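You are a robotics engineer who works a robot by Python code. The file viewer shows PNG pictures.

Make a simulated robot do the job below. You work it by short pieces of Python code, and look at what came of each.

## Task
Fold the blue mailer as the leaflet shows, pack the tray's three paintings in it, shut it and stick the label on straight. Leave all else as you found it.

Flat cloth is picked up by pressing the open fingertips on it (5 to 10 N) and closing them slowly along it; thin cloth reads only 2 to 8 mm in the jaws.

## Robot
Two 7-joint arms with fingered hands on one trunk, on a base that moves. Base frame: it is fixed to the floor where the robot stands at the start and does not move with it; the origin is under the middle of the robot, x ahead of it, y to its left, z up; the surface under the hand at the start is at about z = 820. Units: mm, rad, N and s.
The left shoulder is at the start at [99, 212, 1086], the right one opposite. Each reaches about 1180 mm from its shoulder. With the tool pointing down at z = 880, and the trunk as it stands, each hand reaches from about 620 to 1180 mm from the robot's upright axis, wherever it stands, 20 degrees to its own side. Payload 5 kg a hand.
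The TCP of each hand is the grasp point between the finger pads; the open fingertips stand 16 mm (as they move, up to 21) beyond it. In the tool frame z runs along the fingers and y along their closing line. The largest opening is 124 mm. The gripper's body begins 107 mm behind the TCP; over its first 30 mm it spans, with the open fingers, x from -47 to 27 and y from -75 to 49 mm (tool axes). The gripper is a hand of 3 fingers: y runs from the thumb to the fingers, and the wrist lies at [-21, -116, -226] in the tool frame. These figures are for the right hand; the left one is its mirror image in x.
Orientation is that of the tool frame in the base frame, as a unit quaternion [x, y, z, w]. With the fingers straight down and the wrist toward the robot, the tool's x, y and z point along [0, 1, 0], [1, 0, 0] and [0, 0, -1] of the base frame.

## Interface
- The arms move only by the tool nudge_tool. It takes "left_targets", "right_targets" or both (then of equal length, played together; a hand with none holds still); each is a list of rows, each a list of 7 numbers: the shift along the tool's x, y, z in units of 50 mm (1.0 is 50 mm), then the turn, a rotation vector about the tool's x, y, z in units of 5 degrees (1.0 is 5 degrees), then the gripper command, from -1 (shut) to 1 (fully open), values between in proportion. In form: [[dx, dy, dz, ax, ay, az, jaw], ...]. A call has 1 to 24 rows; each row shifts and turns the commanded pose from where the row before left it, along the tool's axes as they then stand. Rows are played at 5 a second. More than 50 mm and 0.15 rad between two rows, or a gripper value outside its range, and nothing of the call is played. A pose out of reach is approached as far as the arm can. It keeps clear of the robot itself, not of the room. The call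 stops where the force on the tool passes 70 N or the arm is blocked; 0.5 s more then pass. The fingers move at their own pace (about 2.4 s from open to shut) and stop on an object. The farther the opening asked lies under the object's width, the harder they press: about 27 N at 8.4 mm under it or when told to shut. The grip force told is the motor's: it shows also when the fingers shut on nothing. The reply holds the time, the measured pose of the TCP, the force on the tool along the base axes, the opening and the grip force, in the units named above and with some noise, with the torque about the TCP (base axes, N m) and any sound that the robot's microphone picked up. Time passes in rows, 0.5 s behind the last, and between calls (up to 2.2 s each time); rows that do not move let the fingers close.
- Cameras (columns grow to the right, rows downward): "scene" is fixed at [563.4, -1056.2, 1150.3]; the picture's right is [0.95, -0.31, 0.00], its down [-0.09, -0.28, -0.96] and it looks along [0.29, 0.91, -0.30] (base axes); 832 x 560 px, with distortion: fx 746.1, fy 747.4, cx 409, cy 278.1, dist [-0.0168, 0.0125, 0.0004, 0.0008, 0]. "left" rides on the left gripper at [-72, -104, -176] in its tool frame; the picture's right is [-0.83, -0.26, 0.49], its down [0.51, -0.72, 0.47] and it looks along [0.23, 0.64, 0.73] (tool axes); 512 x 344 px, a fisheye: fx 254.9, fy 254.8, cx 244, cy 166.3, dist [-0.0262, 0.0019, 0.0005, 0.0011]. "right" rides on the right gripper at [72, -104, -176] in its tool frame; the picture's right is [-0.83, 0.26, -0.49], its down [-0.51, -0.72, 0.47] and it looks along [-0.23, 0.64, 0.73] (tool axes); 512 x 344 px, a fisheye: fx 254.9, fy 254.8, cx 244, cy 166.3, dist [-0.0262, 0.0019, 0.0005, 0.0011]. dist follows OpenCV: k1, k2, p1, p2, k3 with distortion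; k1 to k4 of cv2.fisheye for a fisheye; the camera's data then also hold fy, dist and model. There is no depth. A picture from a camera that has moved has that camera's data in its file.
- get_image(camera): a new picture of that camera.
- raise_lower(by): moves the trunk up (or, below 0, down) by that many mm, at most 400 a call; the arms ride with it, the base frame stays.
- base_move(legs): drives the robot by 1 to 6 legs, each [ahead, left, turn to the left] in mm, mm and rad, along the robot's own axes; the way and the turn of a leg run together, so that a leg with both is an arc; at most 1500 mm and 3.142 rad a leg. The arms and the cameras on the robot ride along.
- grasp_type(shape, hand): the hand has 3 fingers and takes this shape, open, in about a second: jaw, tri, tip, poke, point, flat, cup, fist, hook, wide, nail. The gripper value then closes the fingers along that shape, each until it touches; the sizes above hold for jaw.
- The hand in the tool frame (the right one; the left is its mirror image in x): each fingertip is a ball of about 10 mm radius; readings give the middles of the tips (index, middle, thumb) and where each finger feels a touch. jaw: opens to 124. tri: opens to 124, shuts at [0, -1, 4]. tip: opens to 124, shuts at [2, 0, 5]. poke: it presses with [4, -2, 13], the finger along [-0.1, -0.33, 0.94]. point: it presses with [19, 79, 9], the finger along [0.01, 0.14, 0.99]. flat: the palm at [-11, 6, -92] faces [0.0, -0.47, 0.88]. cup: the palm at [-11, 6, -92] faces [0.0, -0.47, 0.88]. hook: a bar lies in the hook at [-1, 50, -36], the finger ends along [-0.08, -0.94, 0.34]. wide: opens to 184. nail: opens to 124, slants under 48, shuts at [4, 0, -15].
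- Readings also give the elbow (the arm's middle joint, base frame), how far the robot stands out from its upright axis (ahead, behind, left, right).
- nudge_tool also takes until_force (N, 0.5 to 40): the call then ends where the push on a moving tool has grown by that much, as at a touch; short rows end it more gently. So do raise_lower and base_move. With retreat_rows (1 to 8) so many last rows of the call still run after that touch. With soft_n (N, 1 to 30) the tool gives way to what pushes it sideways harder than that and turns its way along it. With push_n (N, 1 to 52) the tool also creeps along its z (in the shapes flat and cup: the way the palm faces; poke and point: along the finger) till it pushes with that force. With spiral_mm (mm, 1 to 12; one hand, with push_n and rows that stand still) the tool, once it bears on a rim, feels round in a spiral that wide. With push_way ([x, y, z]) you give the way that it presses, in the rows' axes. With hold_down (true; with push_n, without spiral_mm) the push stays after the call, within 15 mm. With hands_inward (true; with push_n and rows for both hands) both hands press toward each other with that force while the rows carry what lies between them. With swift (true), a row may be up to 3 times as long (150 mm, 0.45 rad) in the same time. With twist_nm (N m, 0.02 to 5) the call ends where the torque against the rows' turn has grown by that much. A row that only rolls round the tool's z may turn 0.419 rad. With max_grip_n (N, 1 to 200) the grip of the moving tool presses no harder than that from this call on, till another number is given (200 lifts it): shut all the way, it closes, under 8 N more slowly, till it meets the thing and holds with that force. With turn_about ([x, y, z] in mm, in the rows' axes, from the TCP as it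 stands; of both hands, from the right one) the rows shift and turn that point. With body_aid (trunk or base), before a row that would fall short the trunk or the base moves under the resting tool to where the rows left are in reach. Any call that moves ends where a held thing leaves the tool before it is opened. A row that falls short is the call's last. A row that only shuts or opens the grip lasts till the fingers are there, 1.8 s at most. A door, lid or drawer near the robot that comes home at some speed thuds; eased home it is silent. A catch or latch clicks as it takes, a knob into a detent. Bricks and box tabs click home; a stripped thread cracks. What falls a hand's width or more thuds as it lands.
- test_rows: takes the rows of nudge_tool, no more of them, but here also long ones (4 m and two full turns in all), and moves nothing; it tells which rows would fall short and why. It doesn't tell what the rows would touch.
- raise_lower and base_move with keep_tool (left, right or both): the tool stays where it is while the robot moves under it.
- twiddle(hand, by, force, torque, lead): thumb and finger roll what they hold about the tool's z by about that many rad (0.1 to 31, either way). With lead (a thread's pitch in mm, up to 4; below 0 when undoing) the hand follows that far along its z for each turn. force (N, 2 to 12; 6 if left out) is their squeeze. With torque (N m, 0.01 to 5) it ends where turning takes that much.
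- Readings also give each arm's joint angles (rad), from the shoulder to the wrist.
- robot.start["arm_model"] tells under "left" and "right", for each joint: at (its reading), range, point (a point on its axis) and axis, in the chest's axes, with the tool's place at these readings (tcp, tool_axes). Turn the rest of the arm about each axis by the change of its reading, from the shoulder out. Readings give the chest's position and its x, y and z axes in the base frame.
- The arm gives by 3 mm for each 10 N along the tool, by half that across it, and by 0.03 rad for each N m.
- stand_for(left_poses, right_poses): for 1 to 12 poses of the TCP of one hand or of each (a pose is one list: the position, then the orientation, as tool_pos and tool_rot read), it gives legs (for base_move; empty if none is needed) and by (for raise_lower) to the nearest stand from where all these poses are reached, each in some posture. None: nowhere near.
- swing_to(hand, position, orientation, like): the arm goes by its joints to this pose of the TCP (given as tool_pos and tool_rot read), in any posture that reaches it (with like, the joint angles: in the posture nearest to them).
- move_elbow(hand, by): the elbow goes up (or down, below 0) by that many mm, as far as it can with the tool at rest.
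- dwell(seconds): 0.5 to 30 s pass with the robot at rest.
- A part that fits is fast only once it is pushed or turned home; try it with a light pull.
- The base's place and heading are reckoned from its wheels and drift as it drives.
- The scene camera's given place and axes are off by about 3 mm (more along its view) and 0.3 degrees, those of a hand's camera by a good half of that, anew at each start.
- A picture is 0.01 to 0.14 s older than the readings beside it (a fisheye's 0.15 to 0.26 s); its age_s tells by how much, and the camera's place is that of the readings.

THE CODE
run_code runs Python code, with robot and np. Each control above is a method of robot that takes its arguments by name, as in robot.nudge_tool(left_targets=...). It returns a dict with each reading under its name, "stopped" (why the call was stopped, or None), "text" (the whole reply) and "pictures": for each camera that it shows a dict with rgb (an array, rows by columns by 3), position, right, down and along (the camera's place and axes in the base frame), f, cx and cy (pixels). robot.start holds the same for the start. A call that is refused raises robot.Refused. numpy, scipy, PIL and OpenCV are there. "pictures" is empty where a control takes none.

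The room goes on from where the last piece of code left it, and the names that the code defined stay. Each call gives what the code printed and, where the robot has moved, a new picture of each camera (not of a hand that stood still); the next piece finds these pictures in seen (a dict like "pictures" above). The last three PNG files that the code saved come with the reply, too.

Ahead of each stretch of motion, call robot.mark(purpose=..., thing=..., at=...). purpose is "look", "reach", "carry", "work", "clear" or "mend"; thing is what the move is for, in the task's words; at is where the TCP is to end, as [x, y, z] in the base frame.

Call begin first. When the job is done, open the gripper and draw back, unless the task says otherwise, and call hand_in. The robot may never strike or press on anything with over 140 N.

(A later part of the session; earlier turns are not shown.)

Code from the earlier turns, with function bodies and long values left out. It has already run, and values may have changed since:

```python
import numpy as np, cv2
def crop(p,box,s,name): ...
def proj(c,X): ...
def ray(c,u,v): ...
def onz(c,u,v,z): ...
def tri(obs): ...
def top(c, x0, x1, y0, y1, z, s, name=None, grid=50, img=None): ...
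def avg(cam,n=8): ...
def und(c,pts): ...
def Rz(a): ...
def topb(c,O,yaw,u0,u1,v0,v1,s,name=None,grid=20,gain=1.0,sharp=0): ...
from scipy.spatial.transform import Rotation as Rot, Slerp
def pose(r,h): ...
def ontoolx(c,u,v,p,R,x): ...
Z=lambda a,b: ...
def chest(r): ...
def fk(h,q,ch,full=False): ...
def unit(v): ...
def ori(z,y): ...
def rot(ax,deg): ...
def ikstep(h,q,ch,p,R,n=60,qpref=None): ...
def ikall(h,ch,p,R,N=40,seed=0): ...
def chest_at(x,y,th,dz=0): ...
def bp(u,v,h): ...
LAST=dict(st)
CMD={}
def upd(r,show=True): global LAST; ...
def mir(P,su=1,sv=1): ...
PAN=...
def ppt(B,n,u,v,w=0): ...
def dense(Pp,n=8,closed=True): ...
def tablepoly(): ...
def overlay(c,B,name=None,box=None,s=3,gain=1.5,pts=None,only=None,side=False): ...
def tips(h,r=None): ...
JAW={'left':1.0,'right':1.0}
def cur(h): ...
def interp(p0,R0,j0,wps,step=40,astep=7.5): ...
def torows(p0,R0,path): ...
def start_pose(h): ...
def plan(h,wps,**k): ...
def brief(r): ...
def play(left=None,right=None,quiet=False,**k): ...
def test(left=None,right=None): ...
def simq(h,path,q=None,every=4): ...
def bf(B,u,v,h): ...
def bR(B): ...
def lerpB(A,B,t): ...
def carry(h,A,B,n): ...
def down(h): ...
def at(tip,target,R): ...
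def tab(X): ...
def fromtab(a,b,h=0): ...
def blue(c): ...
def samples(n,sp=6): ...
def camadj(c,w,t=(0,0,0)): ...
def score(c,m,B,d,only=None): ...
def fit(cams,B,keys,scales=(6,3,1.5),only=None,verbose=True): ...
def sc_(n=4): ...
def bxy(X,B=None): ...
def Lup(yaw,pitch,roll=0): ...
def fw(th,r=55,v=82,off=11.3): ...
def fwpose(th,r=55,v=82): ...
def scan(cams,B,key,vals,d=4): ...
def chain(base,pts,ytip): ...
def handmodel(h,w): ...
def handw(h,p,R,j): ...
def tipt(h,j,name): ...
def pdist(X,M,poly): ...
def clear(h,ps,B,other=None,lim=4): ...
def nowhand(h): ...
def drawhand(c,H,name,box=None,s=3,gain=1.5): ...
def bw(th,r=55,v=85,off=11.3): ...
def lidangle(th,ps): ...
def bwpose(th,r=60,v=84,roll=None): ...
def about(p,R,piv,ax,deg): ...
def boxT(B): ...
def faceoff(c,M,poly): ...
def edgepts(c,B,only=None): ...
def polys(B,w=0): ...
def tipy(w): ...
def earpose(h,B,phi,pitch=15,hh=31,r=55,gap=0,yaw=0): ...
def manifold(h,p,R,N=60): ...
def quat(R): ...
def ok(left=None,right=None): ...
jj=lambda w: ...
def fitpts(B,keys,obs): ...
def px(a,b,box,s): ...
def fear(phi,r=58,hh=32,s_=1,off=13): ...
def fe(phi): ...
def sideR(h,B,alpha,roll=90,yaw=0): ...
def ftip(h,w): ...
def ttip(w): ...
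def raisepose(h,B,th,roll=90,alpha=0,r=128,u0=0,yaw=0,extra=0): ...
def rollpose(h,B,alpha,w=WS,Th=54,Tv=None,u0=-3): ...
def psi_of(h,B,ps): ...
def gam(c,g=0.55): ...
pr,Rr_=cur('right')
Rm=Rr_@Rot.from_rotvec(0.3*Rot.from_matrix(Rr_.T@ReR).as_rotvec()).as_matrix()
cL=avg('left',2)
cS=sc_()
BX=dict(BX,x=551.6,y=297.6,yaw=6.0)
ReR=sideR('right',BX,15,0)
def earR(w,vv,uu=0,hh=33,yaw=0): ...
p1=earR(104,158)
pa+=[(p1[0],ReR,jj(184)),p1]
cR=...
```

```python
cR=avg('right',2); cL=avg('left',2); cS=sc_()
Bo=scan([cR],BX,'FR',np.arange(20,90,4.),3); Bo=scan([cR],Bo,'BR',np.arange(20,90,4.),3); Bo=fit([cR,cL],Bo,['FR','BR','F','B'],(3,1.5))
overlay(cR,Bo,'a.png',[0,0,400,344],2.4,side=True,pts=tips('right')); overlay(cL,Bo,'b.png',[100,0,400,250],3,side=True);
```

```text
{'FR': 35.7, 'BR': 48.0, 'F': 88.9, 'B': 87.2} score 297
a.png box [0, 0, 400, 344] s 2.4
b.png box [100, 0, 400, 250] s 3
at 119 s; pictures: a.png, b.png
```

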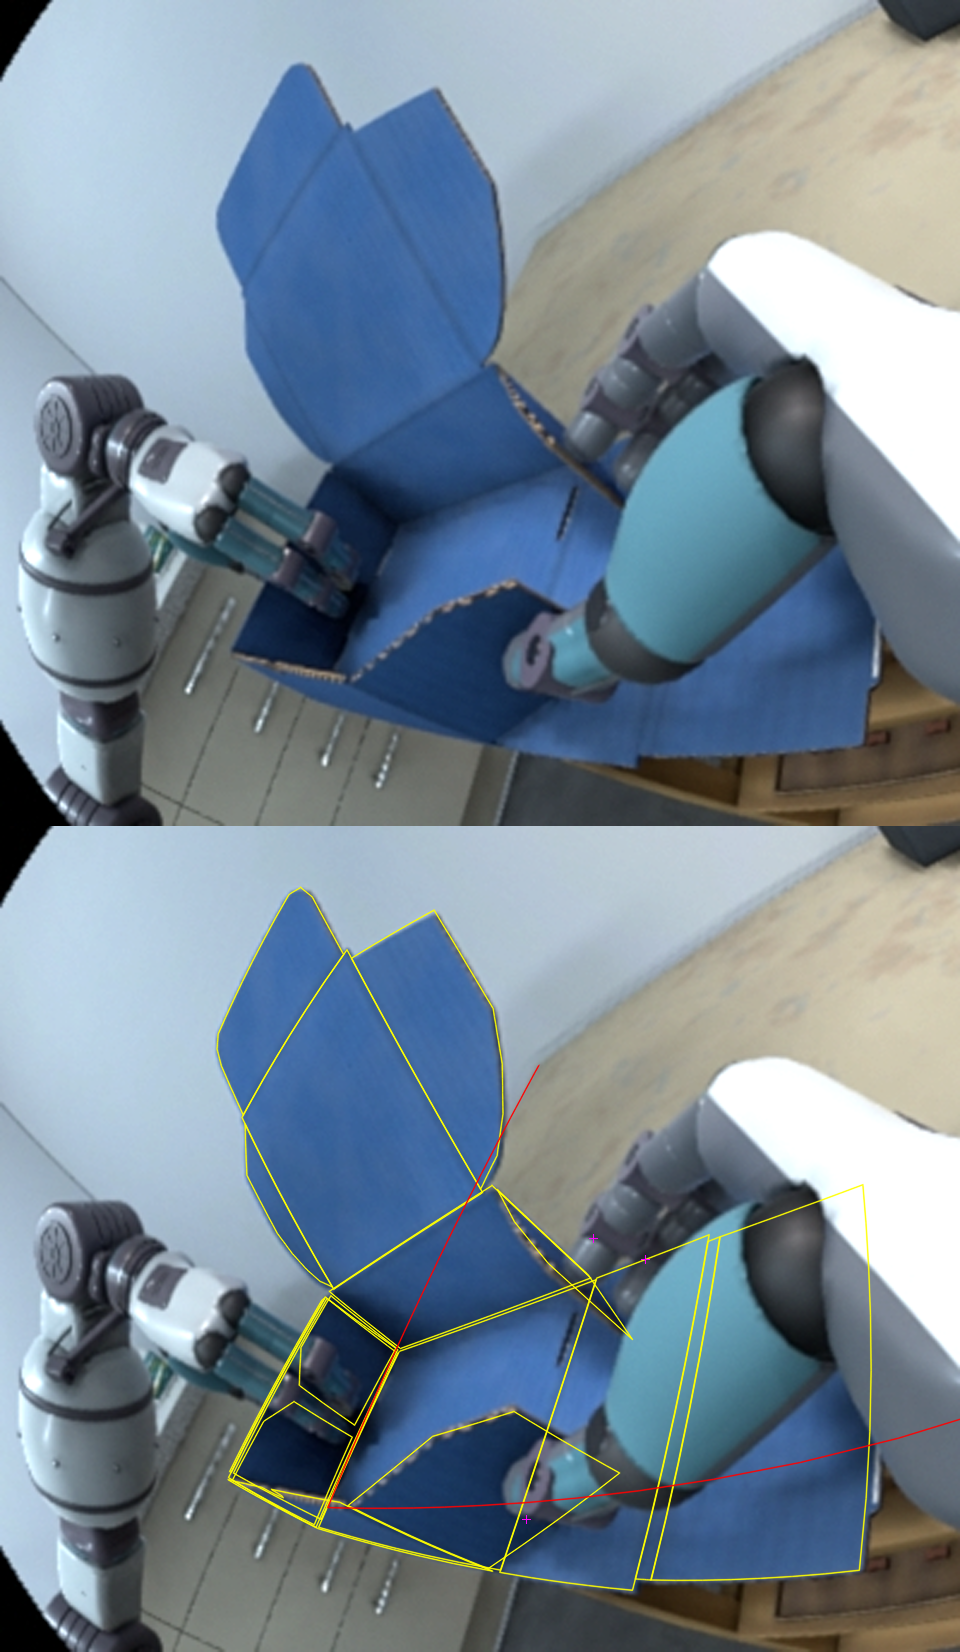

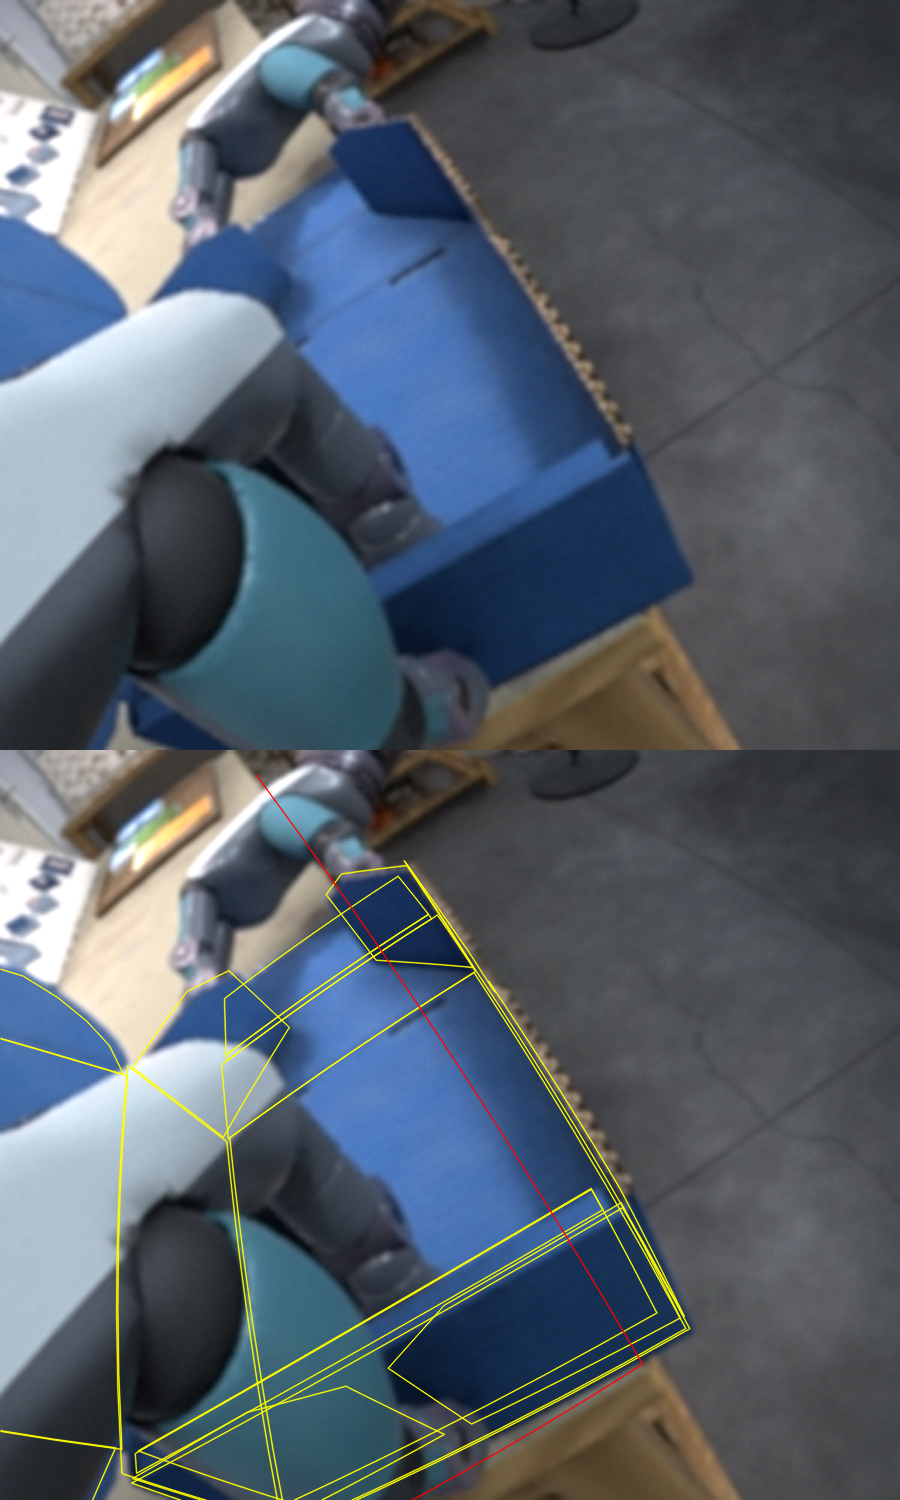

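```python
p1=earR(70,152,uu=4)
r=play(right=[(p1[0],ReR,JAW['right']),p1,p1,p1,p1,p1]); print(r['right_fingertips'],bxy(tips('right')))
cR=avg('right',1); cL=avg('left',2)
Bo=scan([cR],BX,'FR',np.arange(20,90,4.),3); Bo=scan([cR],Bo,'BR',np.arange(20,90,4.),3); Bo=fit([cR,cL],Bo,['FR','BR'],(3,1.5))
overlay(cR,Bo,'a.png',[0,100,400,344],3,side=True,pts=tips('right'));
```

```text
t=121.0 stopped=None
 left pos [538.6, 402.6, 851.8] F [-1.5, 0.3, 7.7] w 12.9 g 27.2 elbow [185.9, 688.6, 891.0] q [ 1.66  0.54 -0.73  1.56  1.54 -1.63 -0.8 ]
 right pos [570.1, 141.7, 855.2] F [0.8, -0.6, 1.1] w 70.6 g 0.1 elbow [120.2, -330.3, 784.8] q [ 0.97  0.83 -0.32  1.91  1.55 -0.62  0.81]
  | left_mean force: [-2.18, 0.5, 7.39]
  | left_touch: [[-8.1, 7.0, 4.6], [15.0, 5.1, 2.8], [-1.5, -2.7, 1.3]]
  | right_mean force: [0.11, -1.66, -0.45]
  | right_touch: [[11.5, 32.1, 11.3], -, [1.5, -47.4, 10.4]]
  | right joints allow a turn about the tool's z of: [2.618, -3.316]
[[9.3, 38.1, 5.6], [-15.0, 34.3, 5.5], [-0.1, -54.3, 4.0]] [[  40.3 -149.3   41.9]
 [  36.4 -155.8   18.5]
 [ -52.2 -152.9   33.5]]
{'FR': 24.8, 'BR': 50.8} score 293
a.png box [0, 100, 400, 344] s 3
at 121 s; pictures: scene, right, a.png
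```

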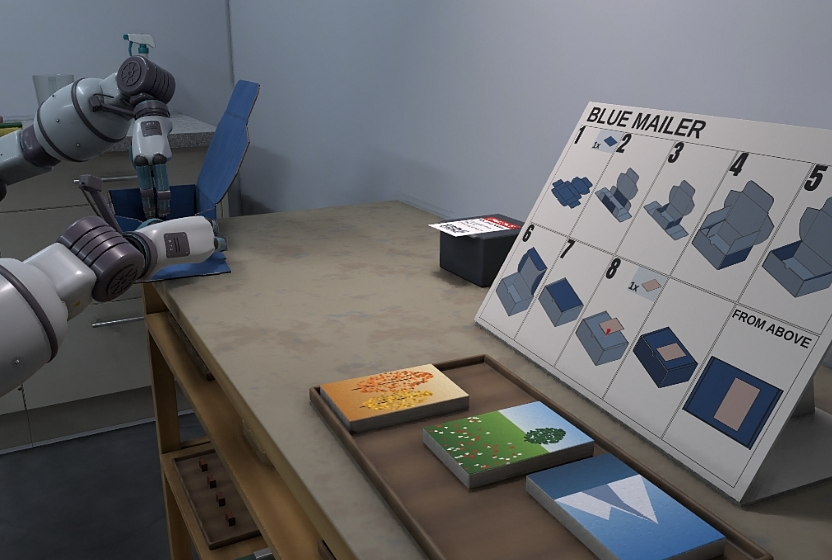

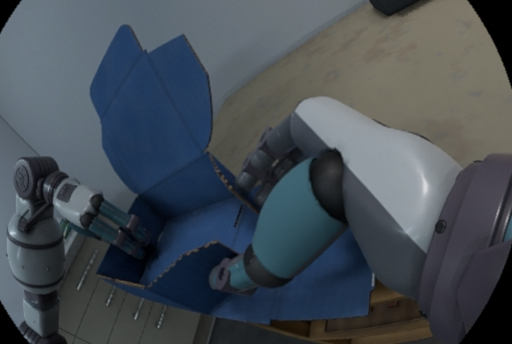

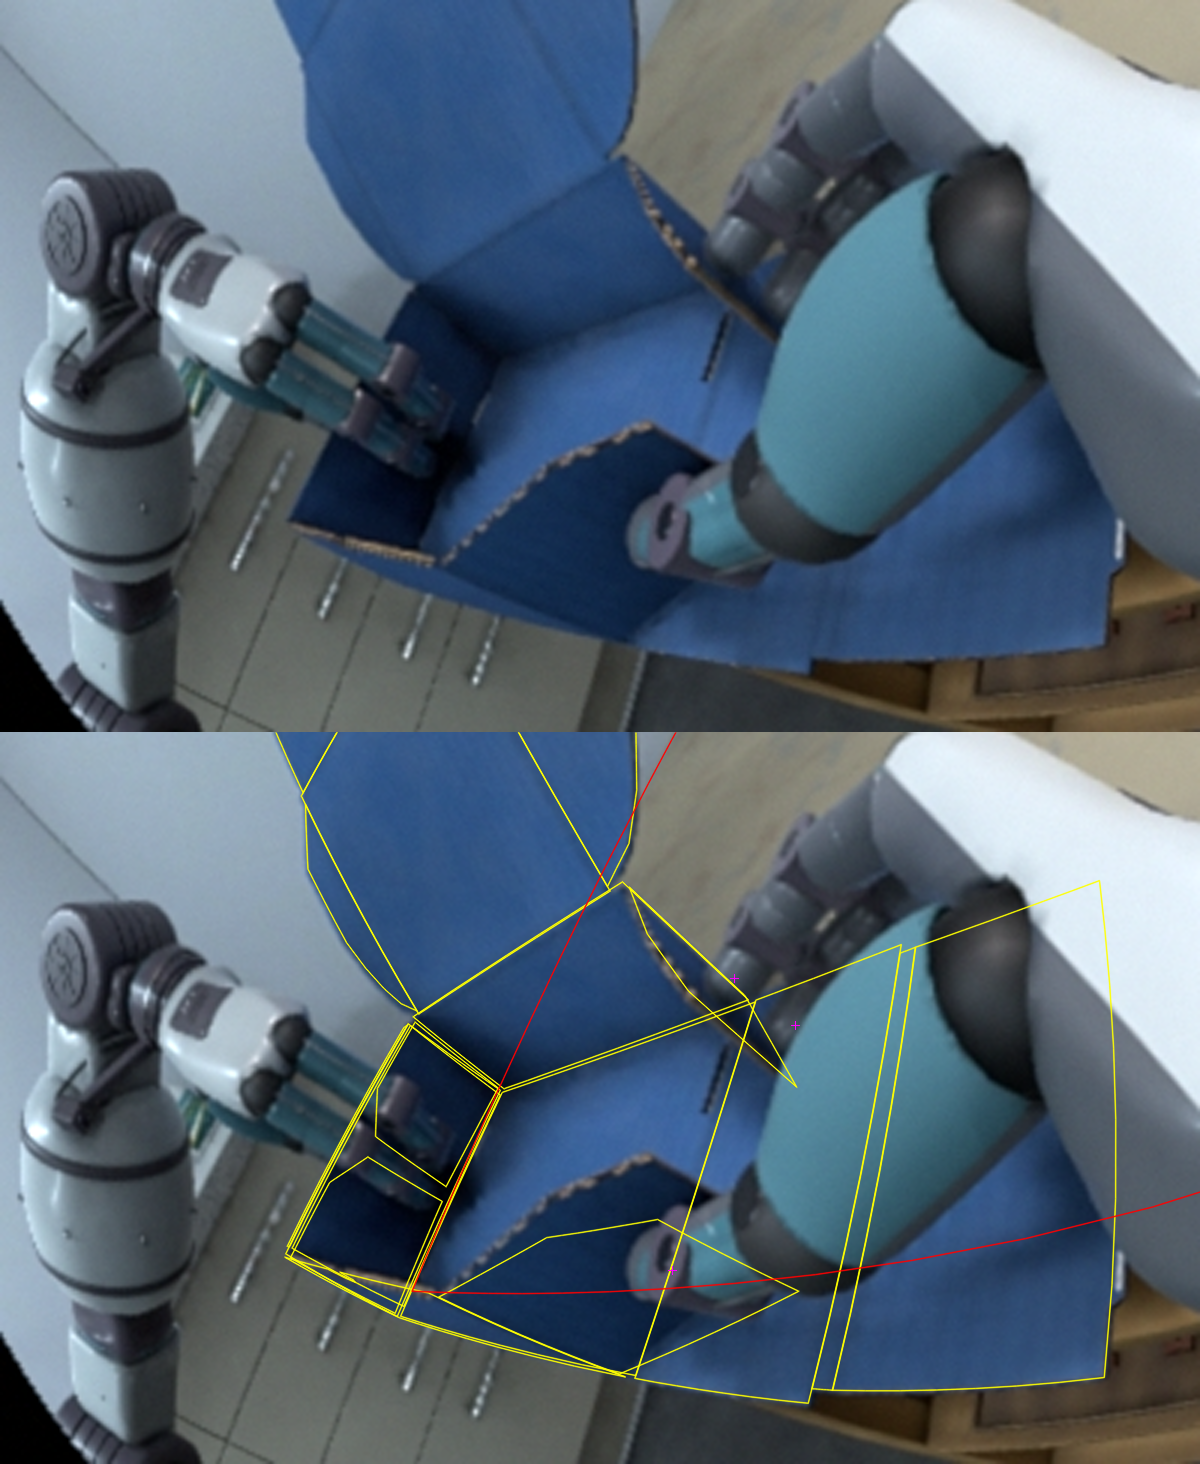

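```python
import inspect
cs=sc_(4); cl=avg('left',4); cr=avg('right',4)
BX['FR']=40; BX['BR']=51
overlay(cs,BX,'a.png',s=None,side=True)
overlay(cr,BX,'b.png',box=[0,0,512,344],s=2,side=True)
overlay(cl,BX,'c.png',box=[0,0,512,344],s=2,side=True)
print(bxy(tips('right')), bxy(tips('left')))
print(PAN)
```

```text
a.png box [80, 55, 282, 307] s 3.97
b.png box [0, 0, 512, 344] s 2
c.png box [0, 0, 512, 344] s 2
[[  40.3 -149.3   41.9]
 [  36.4 -155.8   18.5]
 [ -52.2 -152.9   33.5]] [[ -9.1  92.6  27.2]
 [ 13.4  92.5  28.5]
 [ -3.3 116.8  30.3]]
{'base': (None, None, None, [(-76, -107.5), (76, -107.5), (76, 107.5), (-76, 107.5)]), 'F': ('base', (-76, 0), (-1, 0), [(-76, -104.3), (-76, 104.3), (-147, 104.3), (-147, 10), (-140, 7), (-137, 0), (-140, -7), (-147, -10), (-147, -104.3)]), 'B': ('base', (76, 0), (1, 0), [(76, -104.3), (147, -104.3), (147, 104.3), (76, 104.3)]), 'FL': ('F', (0, 104.3), (0, 1), [(-79, 104.3), (-144, 104.3), (-142, 152), (-129, 176), (-79, 176)]), 'FR': ('F', (0, -104.3), (0, -1), [(-79, -104.3), (-144, -104.3), (-142, -152), (-129, -176), (-79, -176)]), 'BL': ('B', (0, 104.3), (0, 1), [(79, 104.3), (144, 104.3), (142, 152), (129, 176), (79, 176)]), 'BR': ('B', (0, -104.3), (0, -1), [(79, -104.3), (144, -104.3), (142, -152), (129, -176), (79, -176)]), 'D': ('B', (147, 0), (1, 0), [(147, -96), (295, -96), (295, 96), (147, 96)]), 'DL': ('D', (0, 96), (0, 1), [(149, 96), (289, 96), (268, 158), (212, 158), (190, 147), (172, 133), (158, 117)]), 'DR': ('D', (0, -96), (0, -1), [(149, -96), (289, -96), (268, -158), (212, -158), (190, -147), (172, -133), (158, -117)]), 'T': ('D', (295, 0), (1, 0), [(295, -92), (340, -91), (353, -86), (359, -74), (359, 74), (353, 86), (340, 91), (295, 92)]), 'L': ('base', (0, 107.5), (0, 1), [(-77, 107.5), (77, 107.5), (77,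 178), (-77, 178)]), 'Ls': ('L', (0, 178), (0, 1), [(-73, 178), (73, 178), (73, 184.5), (-73, 184.5)]), 'Li': ('Ls', (0, 184.5), (0, 1), [(-73, 184.5), (73, 184.5), (70.5, 253), (-70.5, 253)]), 'R': ('base', (0, -107.5), (0, -1), [(-77, -107.5), (77, -107.5), (77, -178), (-77, -178)]), 'Rs': ('R', (0, -178), (0, -1), [(-73, -178), (73, -178), (73, -184.5), (-73, -184.5)]), 'Ri': ('Rs', (0, -184.5), (0, -1), [(-73, -184.5), (73, -184.5), (70.5, -253), (-70.5, -253)])}
at 121 s; pictures: a.png, b.png, c.png
```

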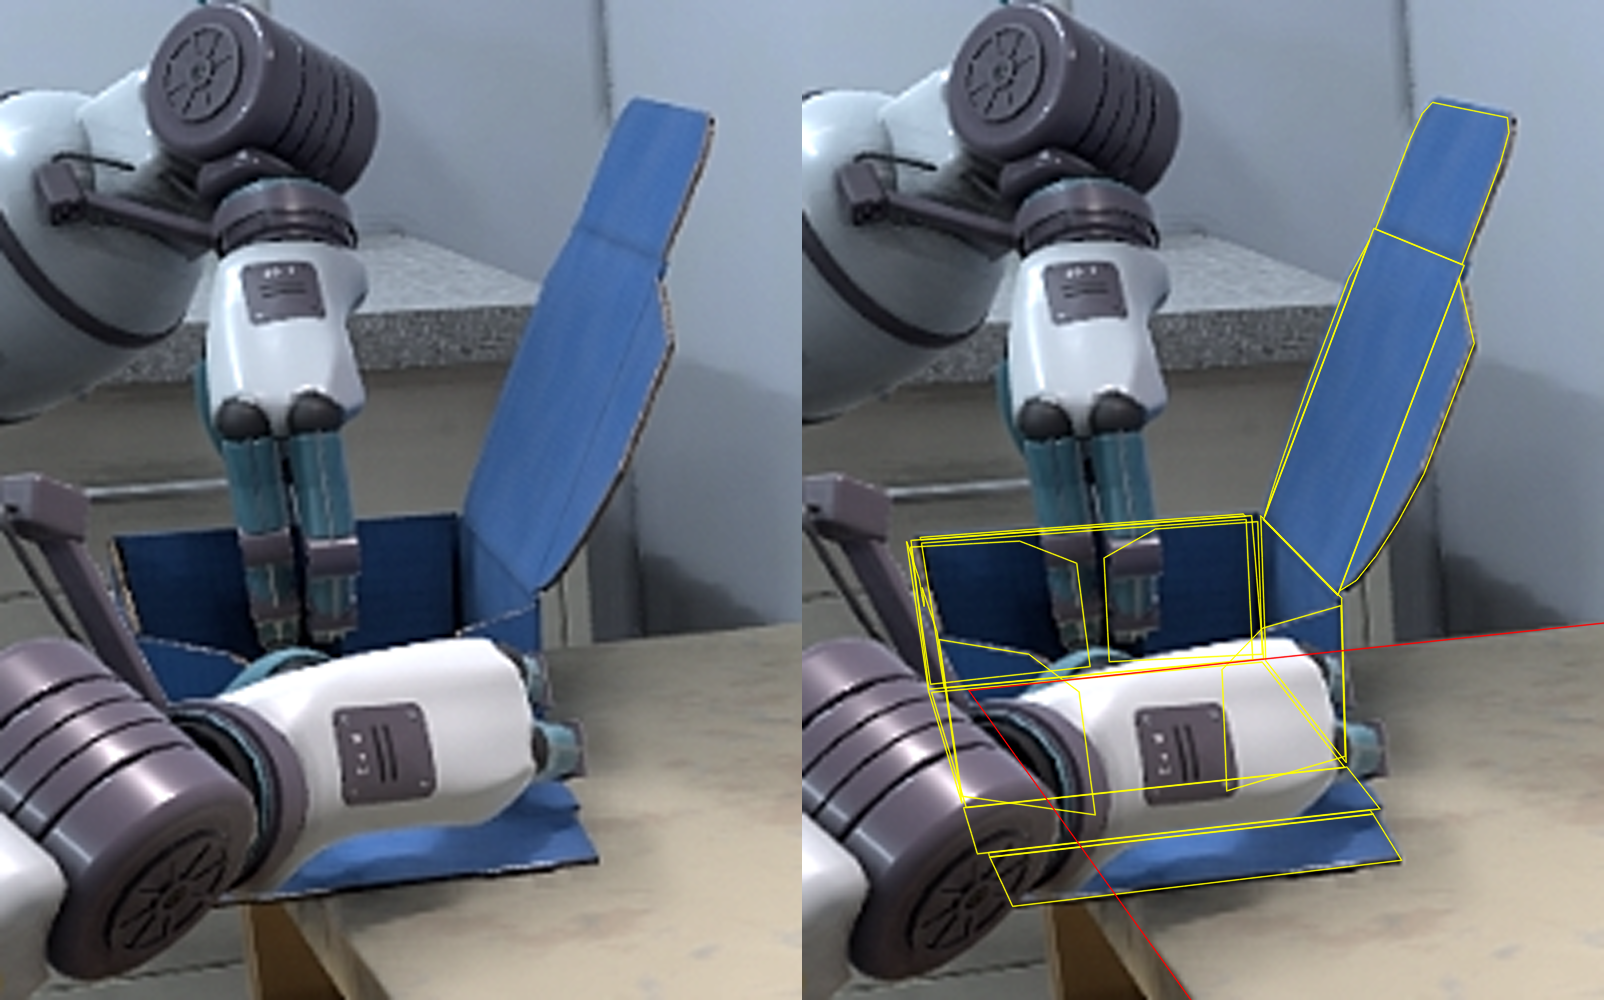

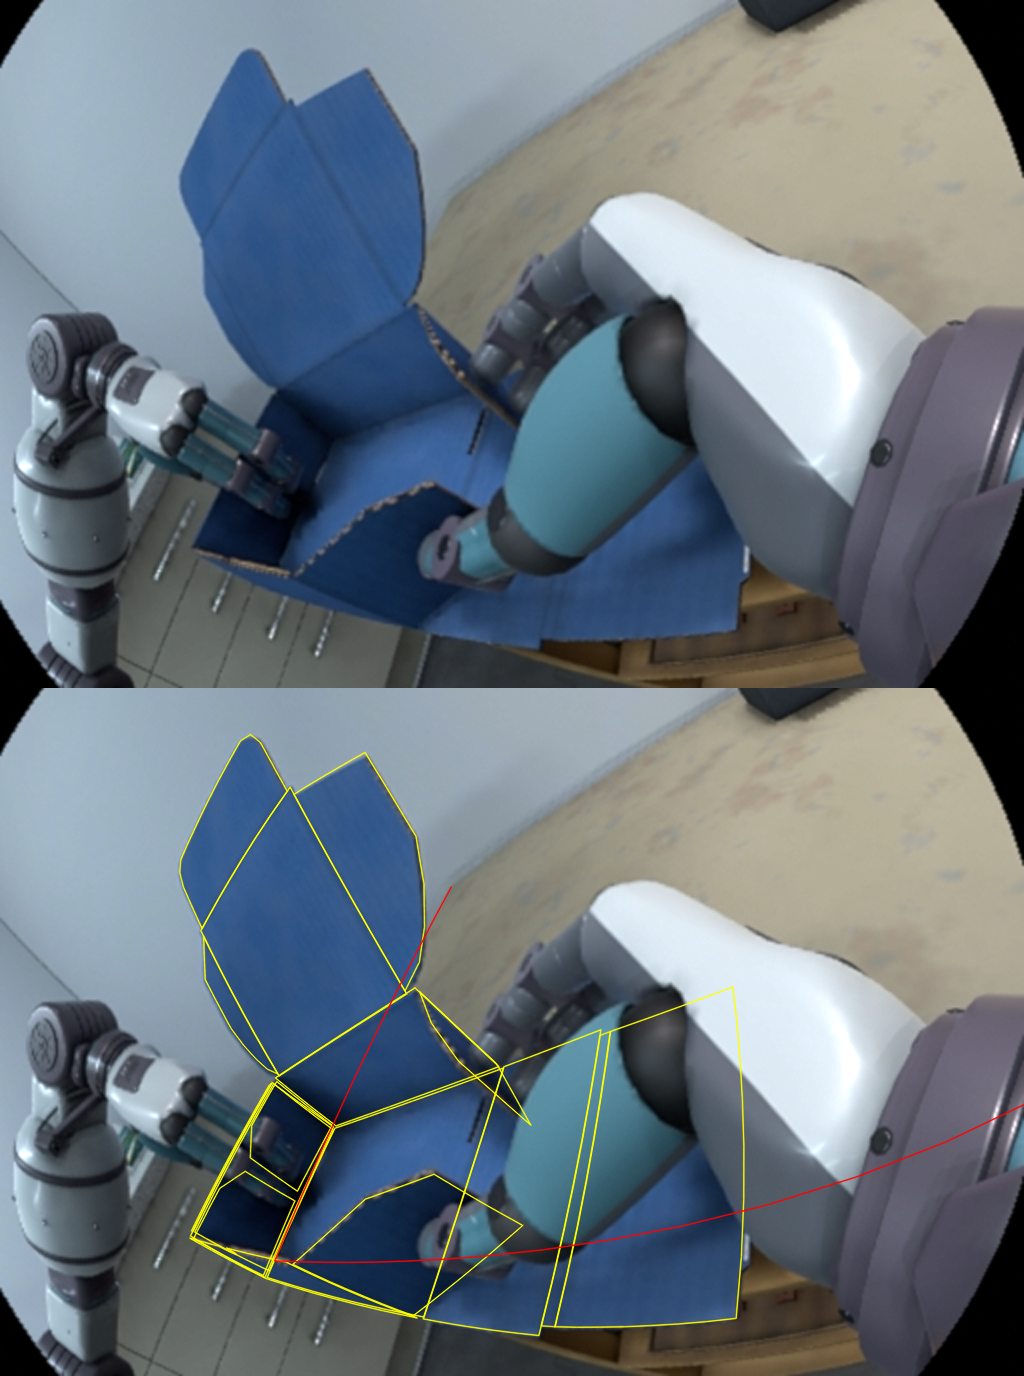

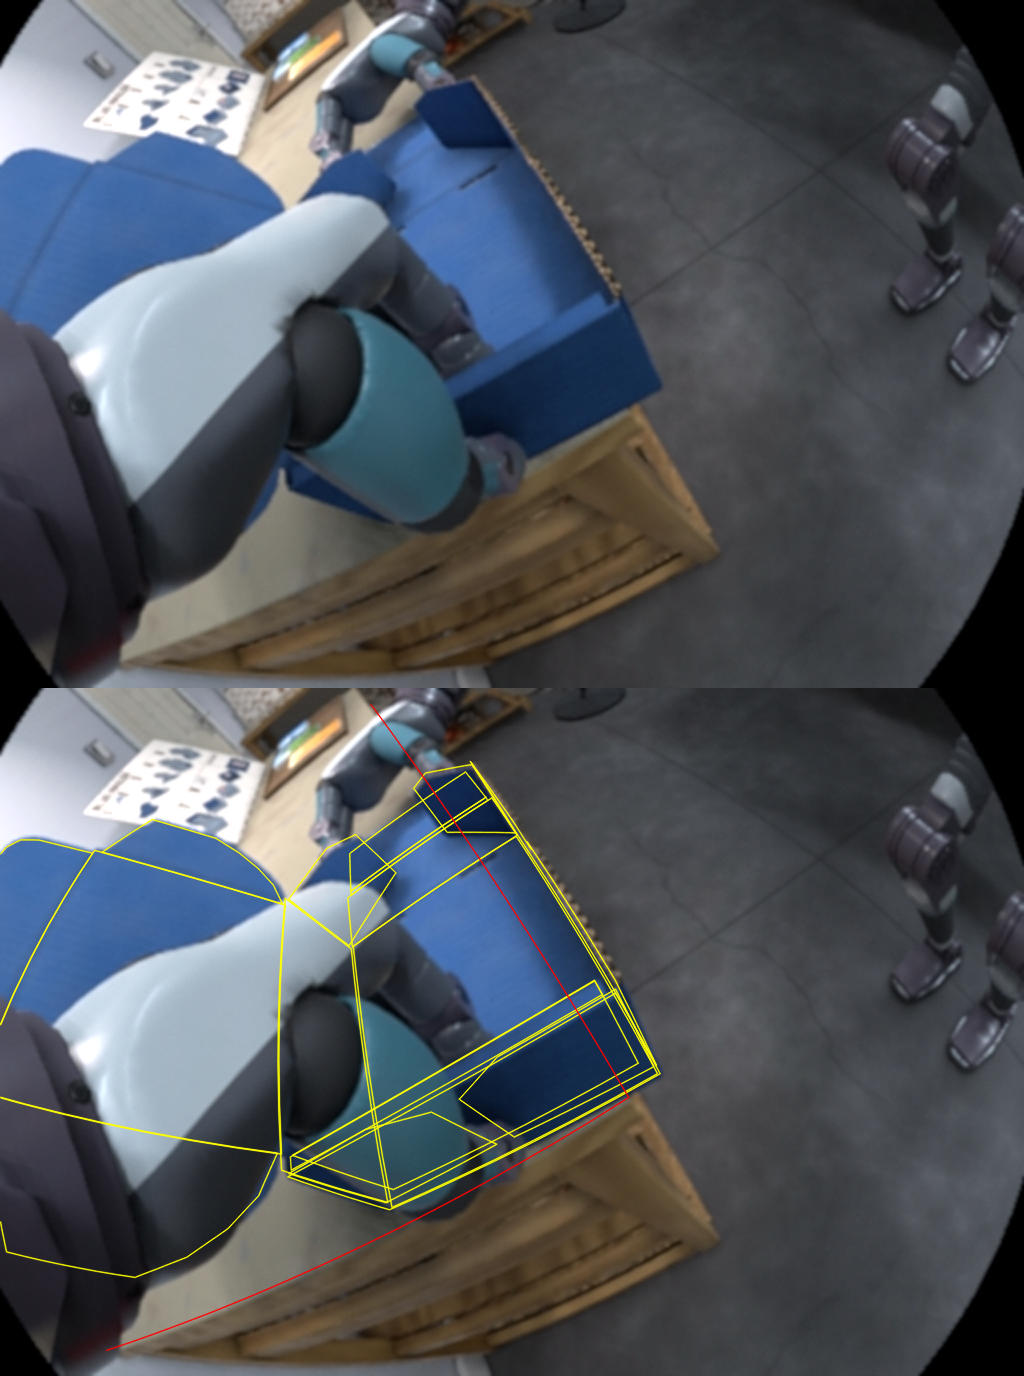

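```python
P=plan('right',[earR(42,149,uu=7)+(2.5,)])
P+= [P[-1]]*2
print(len(P), ok(right=P))
robot.mark(purpose='work',thing='right ears of the blue mailer',at=list(map(float,P[-1][0])))
r=play(right=P)
print(bxy(tips('right')), LAST['right_fingertips'])
```

```text
4 True
t=122.3 stopped=None
 left pos [538.6, 402.6, 851.7] F [-0.9, 1.0, 7.6] w 12.9 g 26.7 elbow [185.9, 688.6, 891.0] q [ 1.66  0.54 -0.73  1.56  1.54 -1.63 -0.8 ]
 right pos [574.8, 145.2, 854.4] F [0.8, 0.0, 0.0] w 45.1 g 5.4 elbow [123.9, -324.1, 781.7] q [ 0.98  0.83 -0.33  1.9   1.54 -0.62  0.81]
  | left_mean force: [-1.77, 0.15, 7.34]
  | left_touch: [[-7.7, 5.5, 3.9], [15.2, 6.4, 2.0], [-0.8, -3.2, 1.0]]
  | right_mean force: [-0.2, -1.13, -0.08]
  | right_touch: [[13.8, 27.0, 15.8], -, [2.4, -35.7, 11.8]]
  | right joints allow a turn about the tool's z of: [2.618, -3.316]
[[  33.1 -147.5   42. ]
 [  30.4 -153.6   18.7]
 [ -33.  -150.    32.6]] [[9.8, 25.9, 4.2], [-14.3, 23.3, 4.4], [-0.2, -40.2, 4.0]]
at 122 s; pictures: scene, right
```

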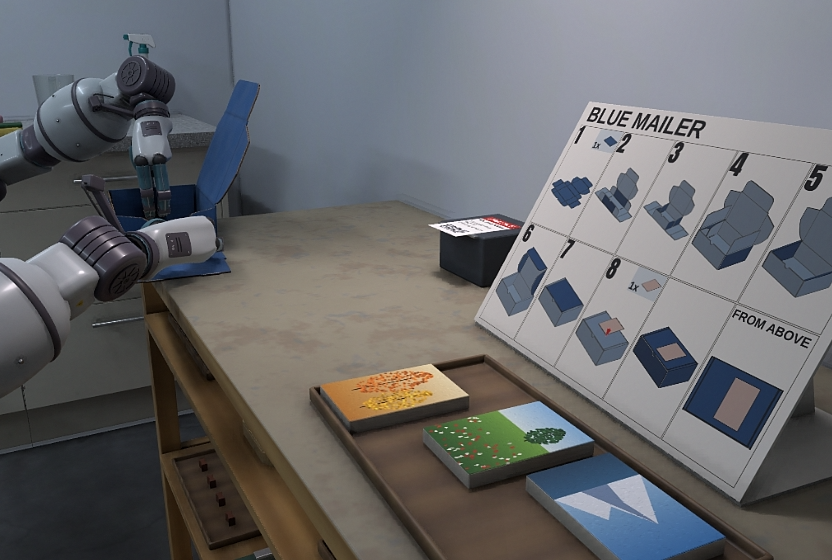

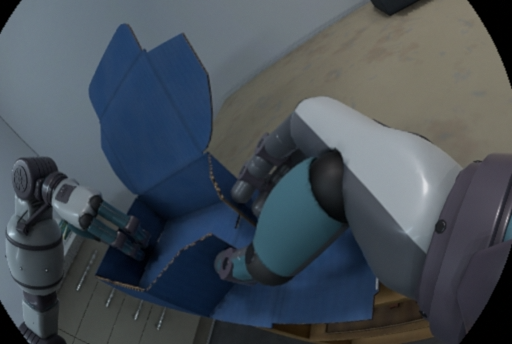

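```python
def earang(tip):
    d=np.array([74.7-abs(tip[0]),-tip[1]-104.3]); return np.degrees(np.arctan2(d[0],d[1])+np.arcsin(12.6/np.linalg.norm(d)))
for vv in (130,110,95,85,76):
    ps=earR(42,vv,uu=7)
    T_=bxy(np.array(LAST['right_fingertips'])@ps[1].T+ps[0])
    a=[earang(t) for t in T_]
    ps0=earR(45,vv,uu=0)
    print(vv,np.round(a), clear('right',ps0,dict(BX,FR=a[2],BR=max(a[:2])),nowhand('left')))
```

```text
130 [76. 70. 72.] ['index-BR 2', 'indextip-BR -4', 'middletip-BR 0', 'thumb-FR 3', 'thumbtip-FR -3']
110 [103.  94.  99.] ['index-BR 2', 'indextip-BR -3', 'middletip-BR 1', 'thumbtip-FR -2']
95 [122. 113. 119.] ['index-BR 2', 'indextip-BR -1', 'middletip-BR 2', 'thumbtip-FR -1']
85 [133. 125. 130.] ['index-BR 1', 'indextip-BR -0', 'middletip-BR 4', 'thumbtip-FR -0']
76 [140. 133. 138.] ['index-BR 1', 'indextip-BR 0', 'middle-BR 2', 'middletip-BR 4', 'thumbtip-FR -0']
at 122 s; pictures: none, as the robot has not moved
```

```python
P=plan('right',[earR(42,77,uu=7)+(8,)])
print(len(P), ok(right=P))
robot.mark(purpose='work',thing='right ears of the blue mailer',at=list(map(float,P[-1][0])))
r=play(right=P)
T_=bxy(tips('right')); print(T_, [earang(t) for t in T_])
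cr=avg('right',3); cl=avg('left',3); cs=sc_(3)
BX['FR']=earang(T_[2]); BX['BR']=earang(T_[0])
overlay(cr,BX,'b.png',box=[40,0,400,344],s=2.2,side=True)
overlay(cl,BX,'c.png',box=[100,0,400,300],s=2.5,side=True)
```

```text
9 True
t=125.2 stopped=None
 left pos [537.5, 403.4, 851.3] F [-1.7, 2.7, 6.5] w 12.4 g 26.9 elbow [185.9, 688.6, 891.0] q [ 1.67  0.54 -0.73  1.56  1.54 -1.63 -0.8 ]
 right pos [566.5, 216.5, 856.0] F [-0.2, -1.8, 0.3] w 42.0 g 0.3 elbow [151.0, -286.9, 764.3] q [ 1.04  0.73 -0.42  1.94  1.3  -0.62  1.01]
  | left_touch: [[-7.3, 5.9, 4.2], [16.5, 5.8, 2.5], [0.9, -3.0, 0.6]]
  | right_touch: [-, [-14.2, 54.4, 0.7], [4.0, -33.8, 15.7]]
  | right joints allow a turn about the tool's z of: [2.443, -3.491]
[[ 35.6 -75.9  42.1]
 [ 36.7 -82.1  20.4]
 [-23.3 -78.7  34.6]] [np.float64(141.10594848197428), np.float64(136.93058526534577), np.float64(129.15118363292046)]
b.png box [40, 0, 400, 344] s 2.2
c.png box [100, 0, 400, 300] s 2.5
at 125 s; pictures: scene, right, b.png, c.png
```

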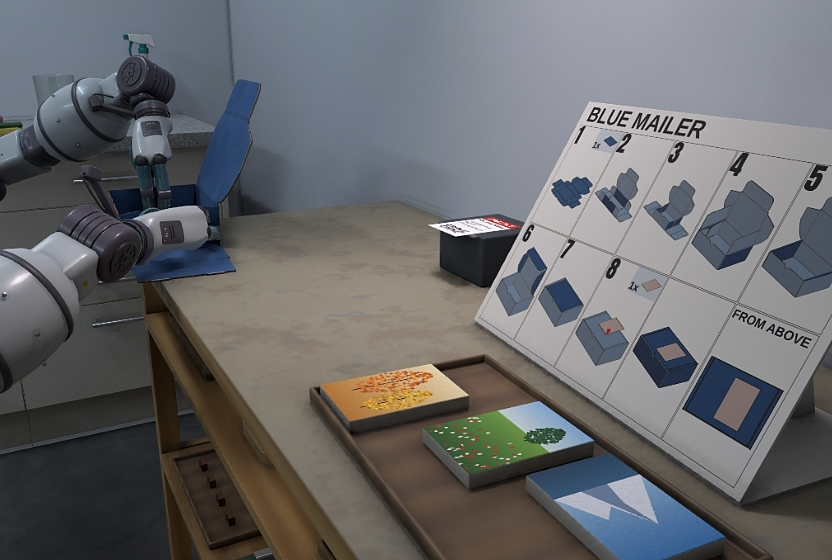

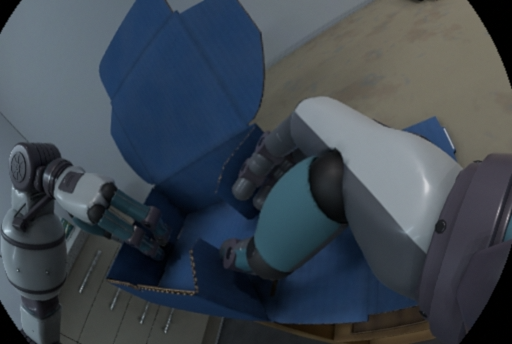

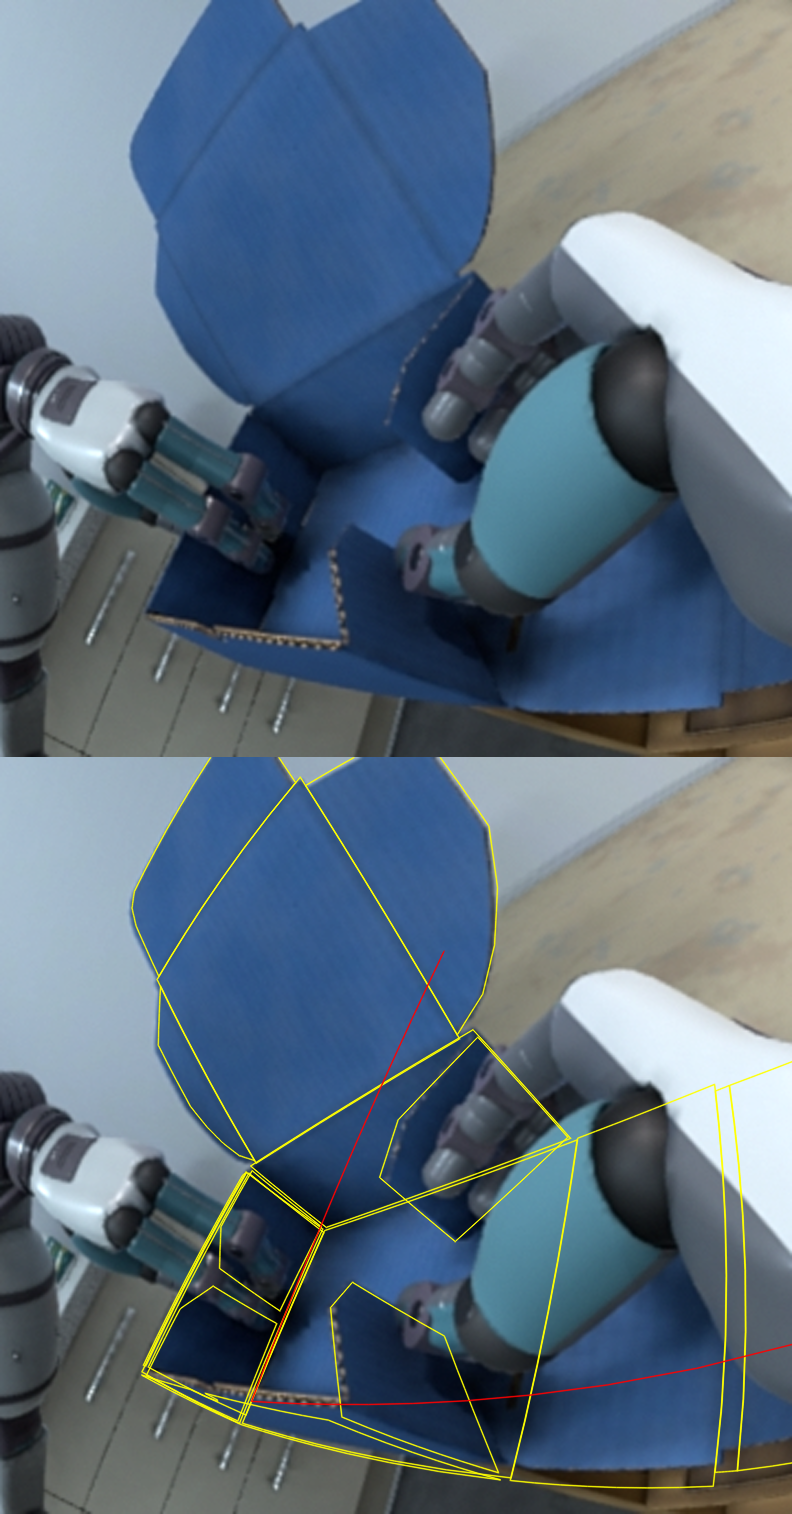

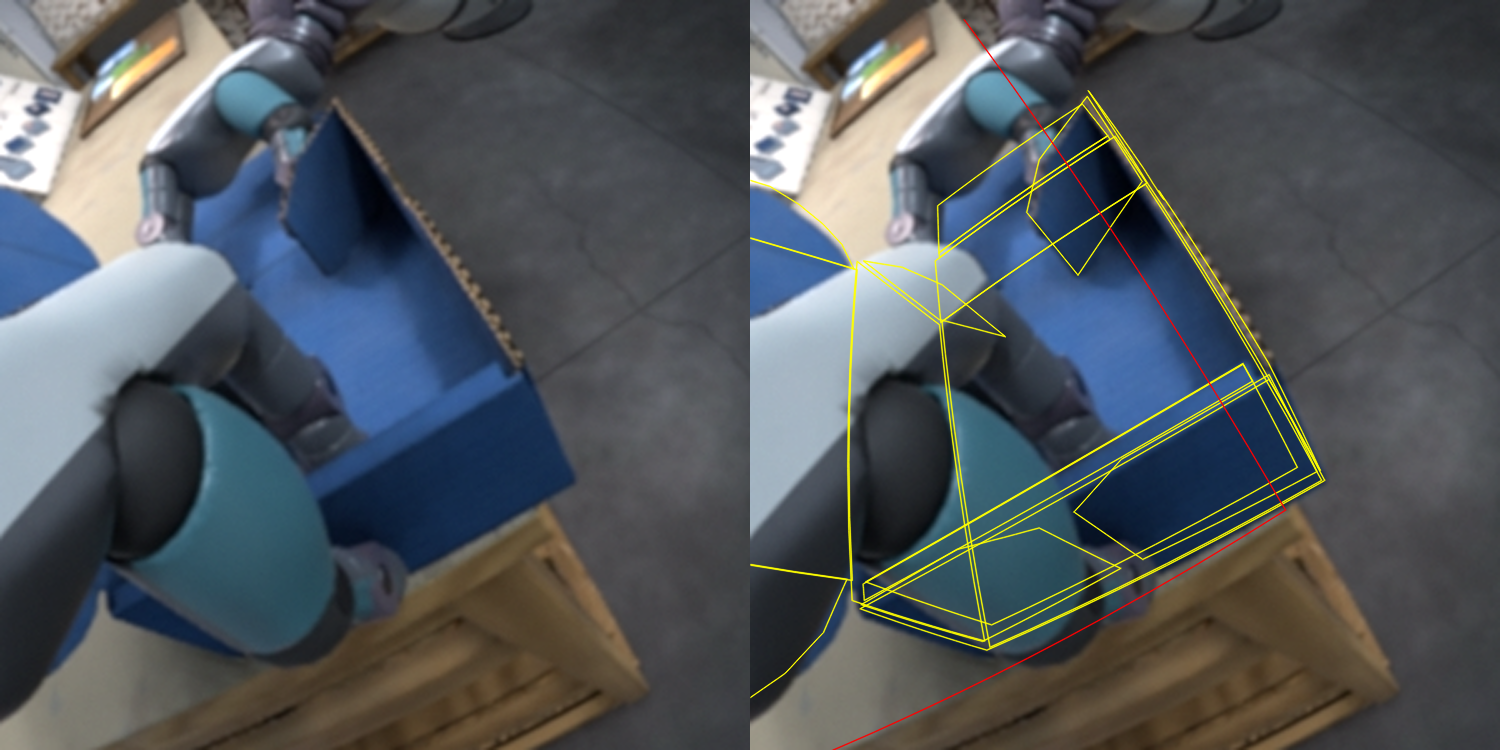

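```python
B1=fit([cs,cr,cl],BX,['x','y','yaw','D','B','F'])
overlay(cr,B1,'b.png',box=[40,0,480,344],s=2.2,side=True)
overlay(cs,B1,'a.png',s=None,side=True)
overlay(cl,B1,'c.png',box=[100,0,400,300],s=2.5,side=True)
T_=bxy(tips('right'),B1); print(T_, [earang(t) for t in T_]); print(bxy(tips('left'),B1))
```

```text
{'x': 554.6, 'y': 299.4, 'yaw': 7.1, 'D': -22.4, 'B': 87.8, 'F': 88.5} score 407
b.png box [40, 0, 480, 344] s 2.2
a.png box [81, 55, 284, 307] s 3.97
c.png box [100, 0, 400, 300] s 2.5
[[ 31.  -78.   42.1]
 [ 31.9 -84.1  20.4]
 [-28.  -79.7  34.6]] [np.float64(135.3432882429201), np.float64(130.70565411576956), np.float64(131.58935695544346)]
[[-11.6  92.3  26.7]
 [ 11.2  92.7  28.1]
 [ -4.5 116.3  29.8]]
at 125 s; pictures: b.png, a.png, c.png
```

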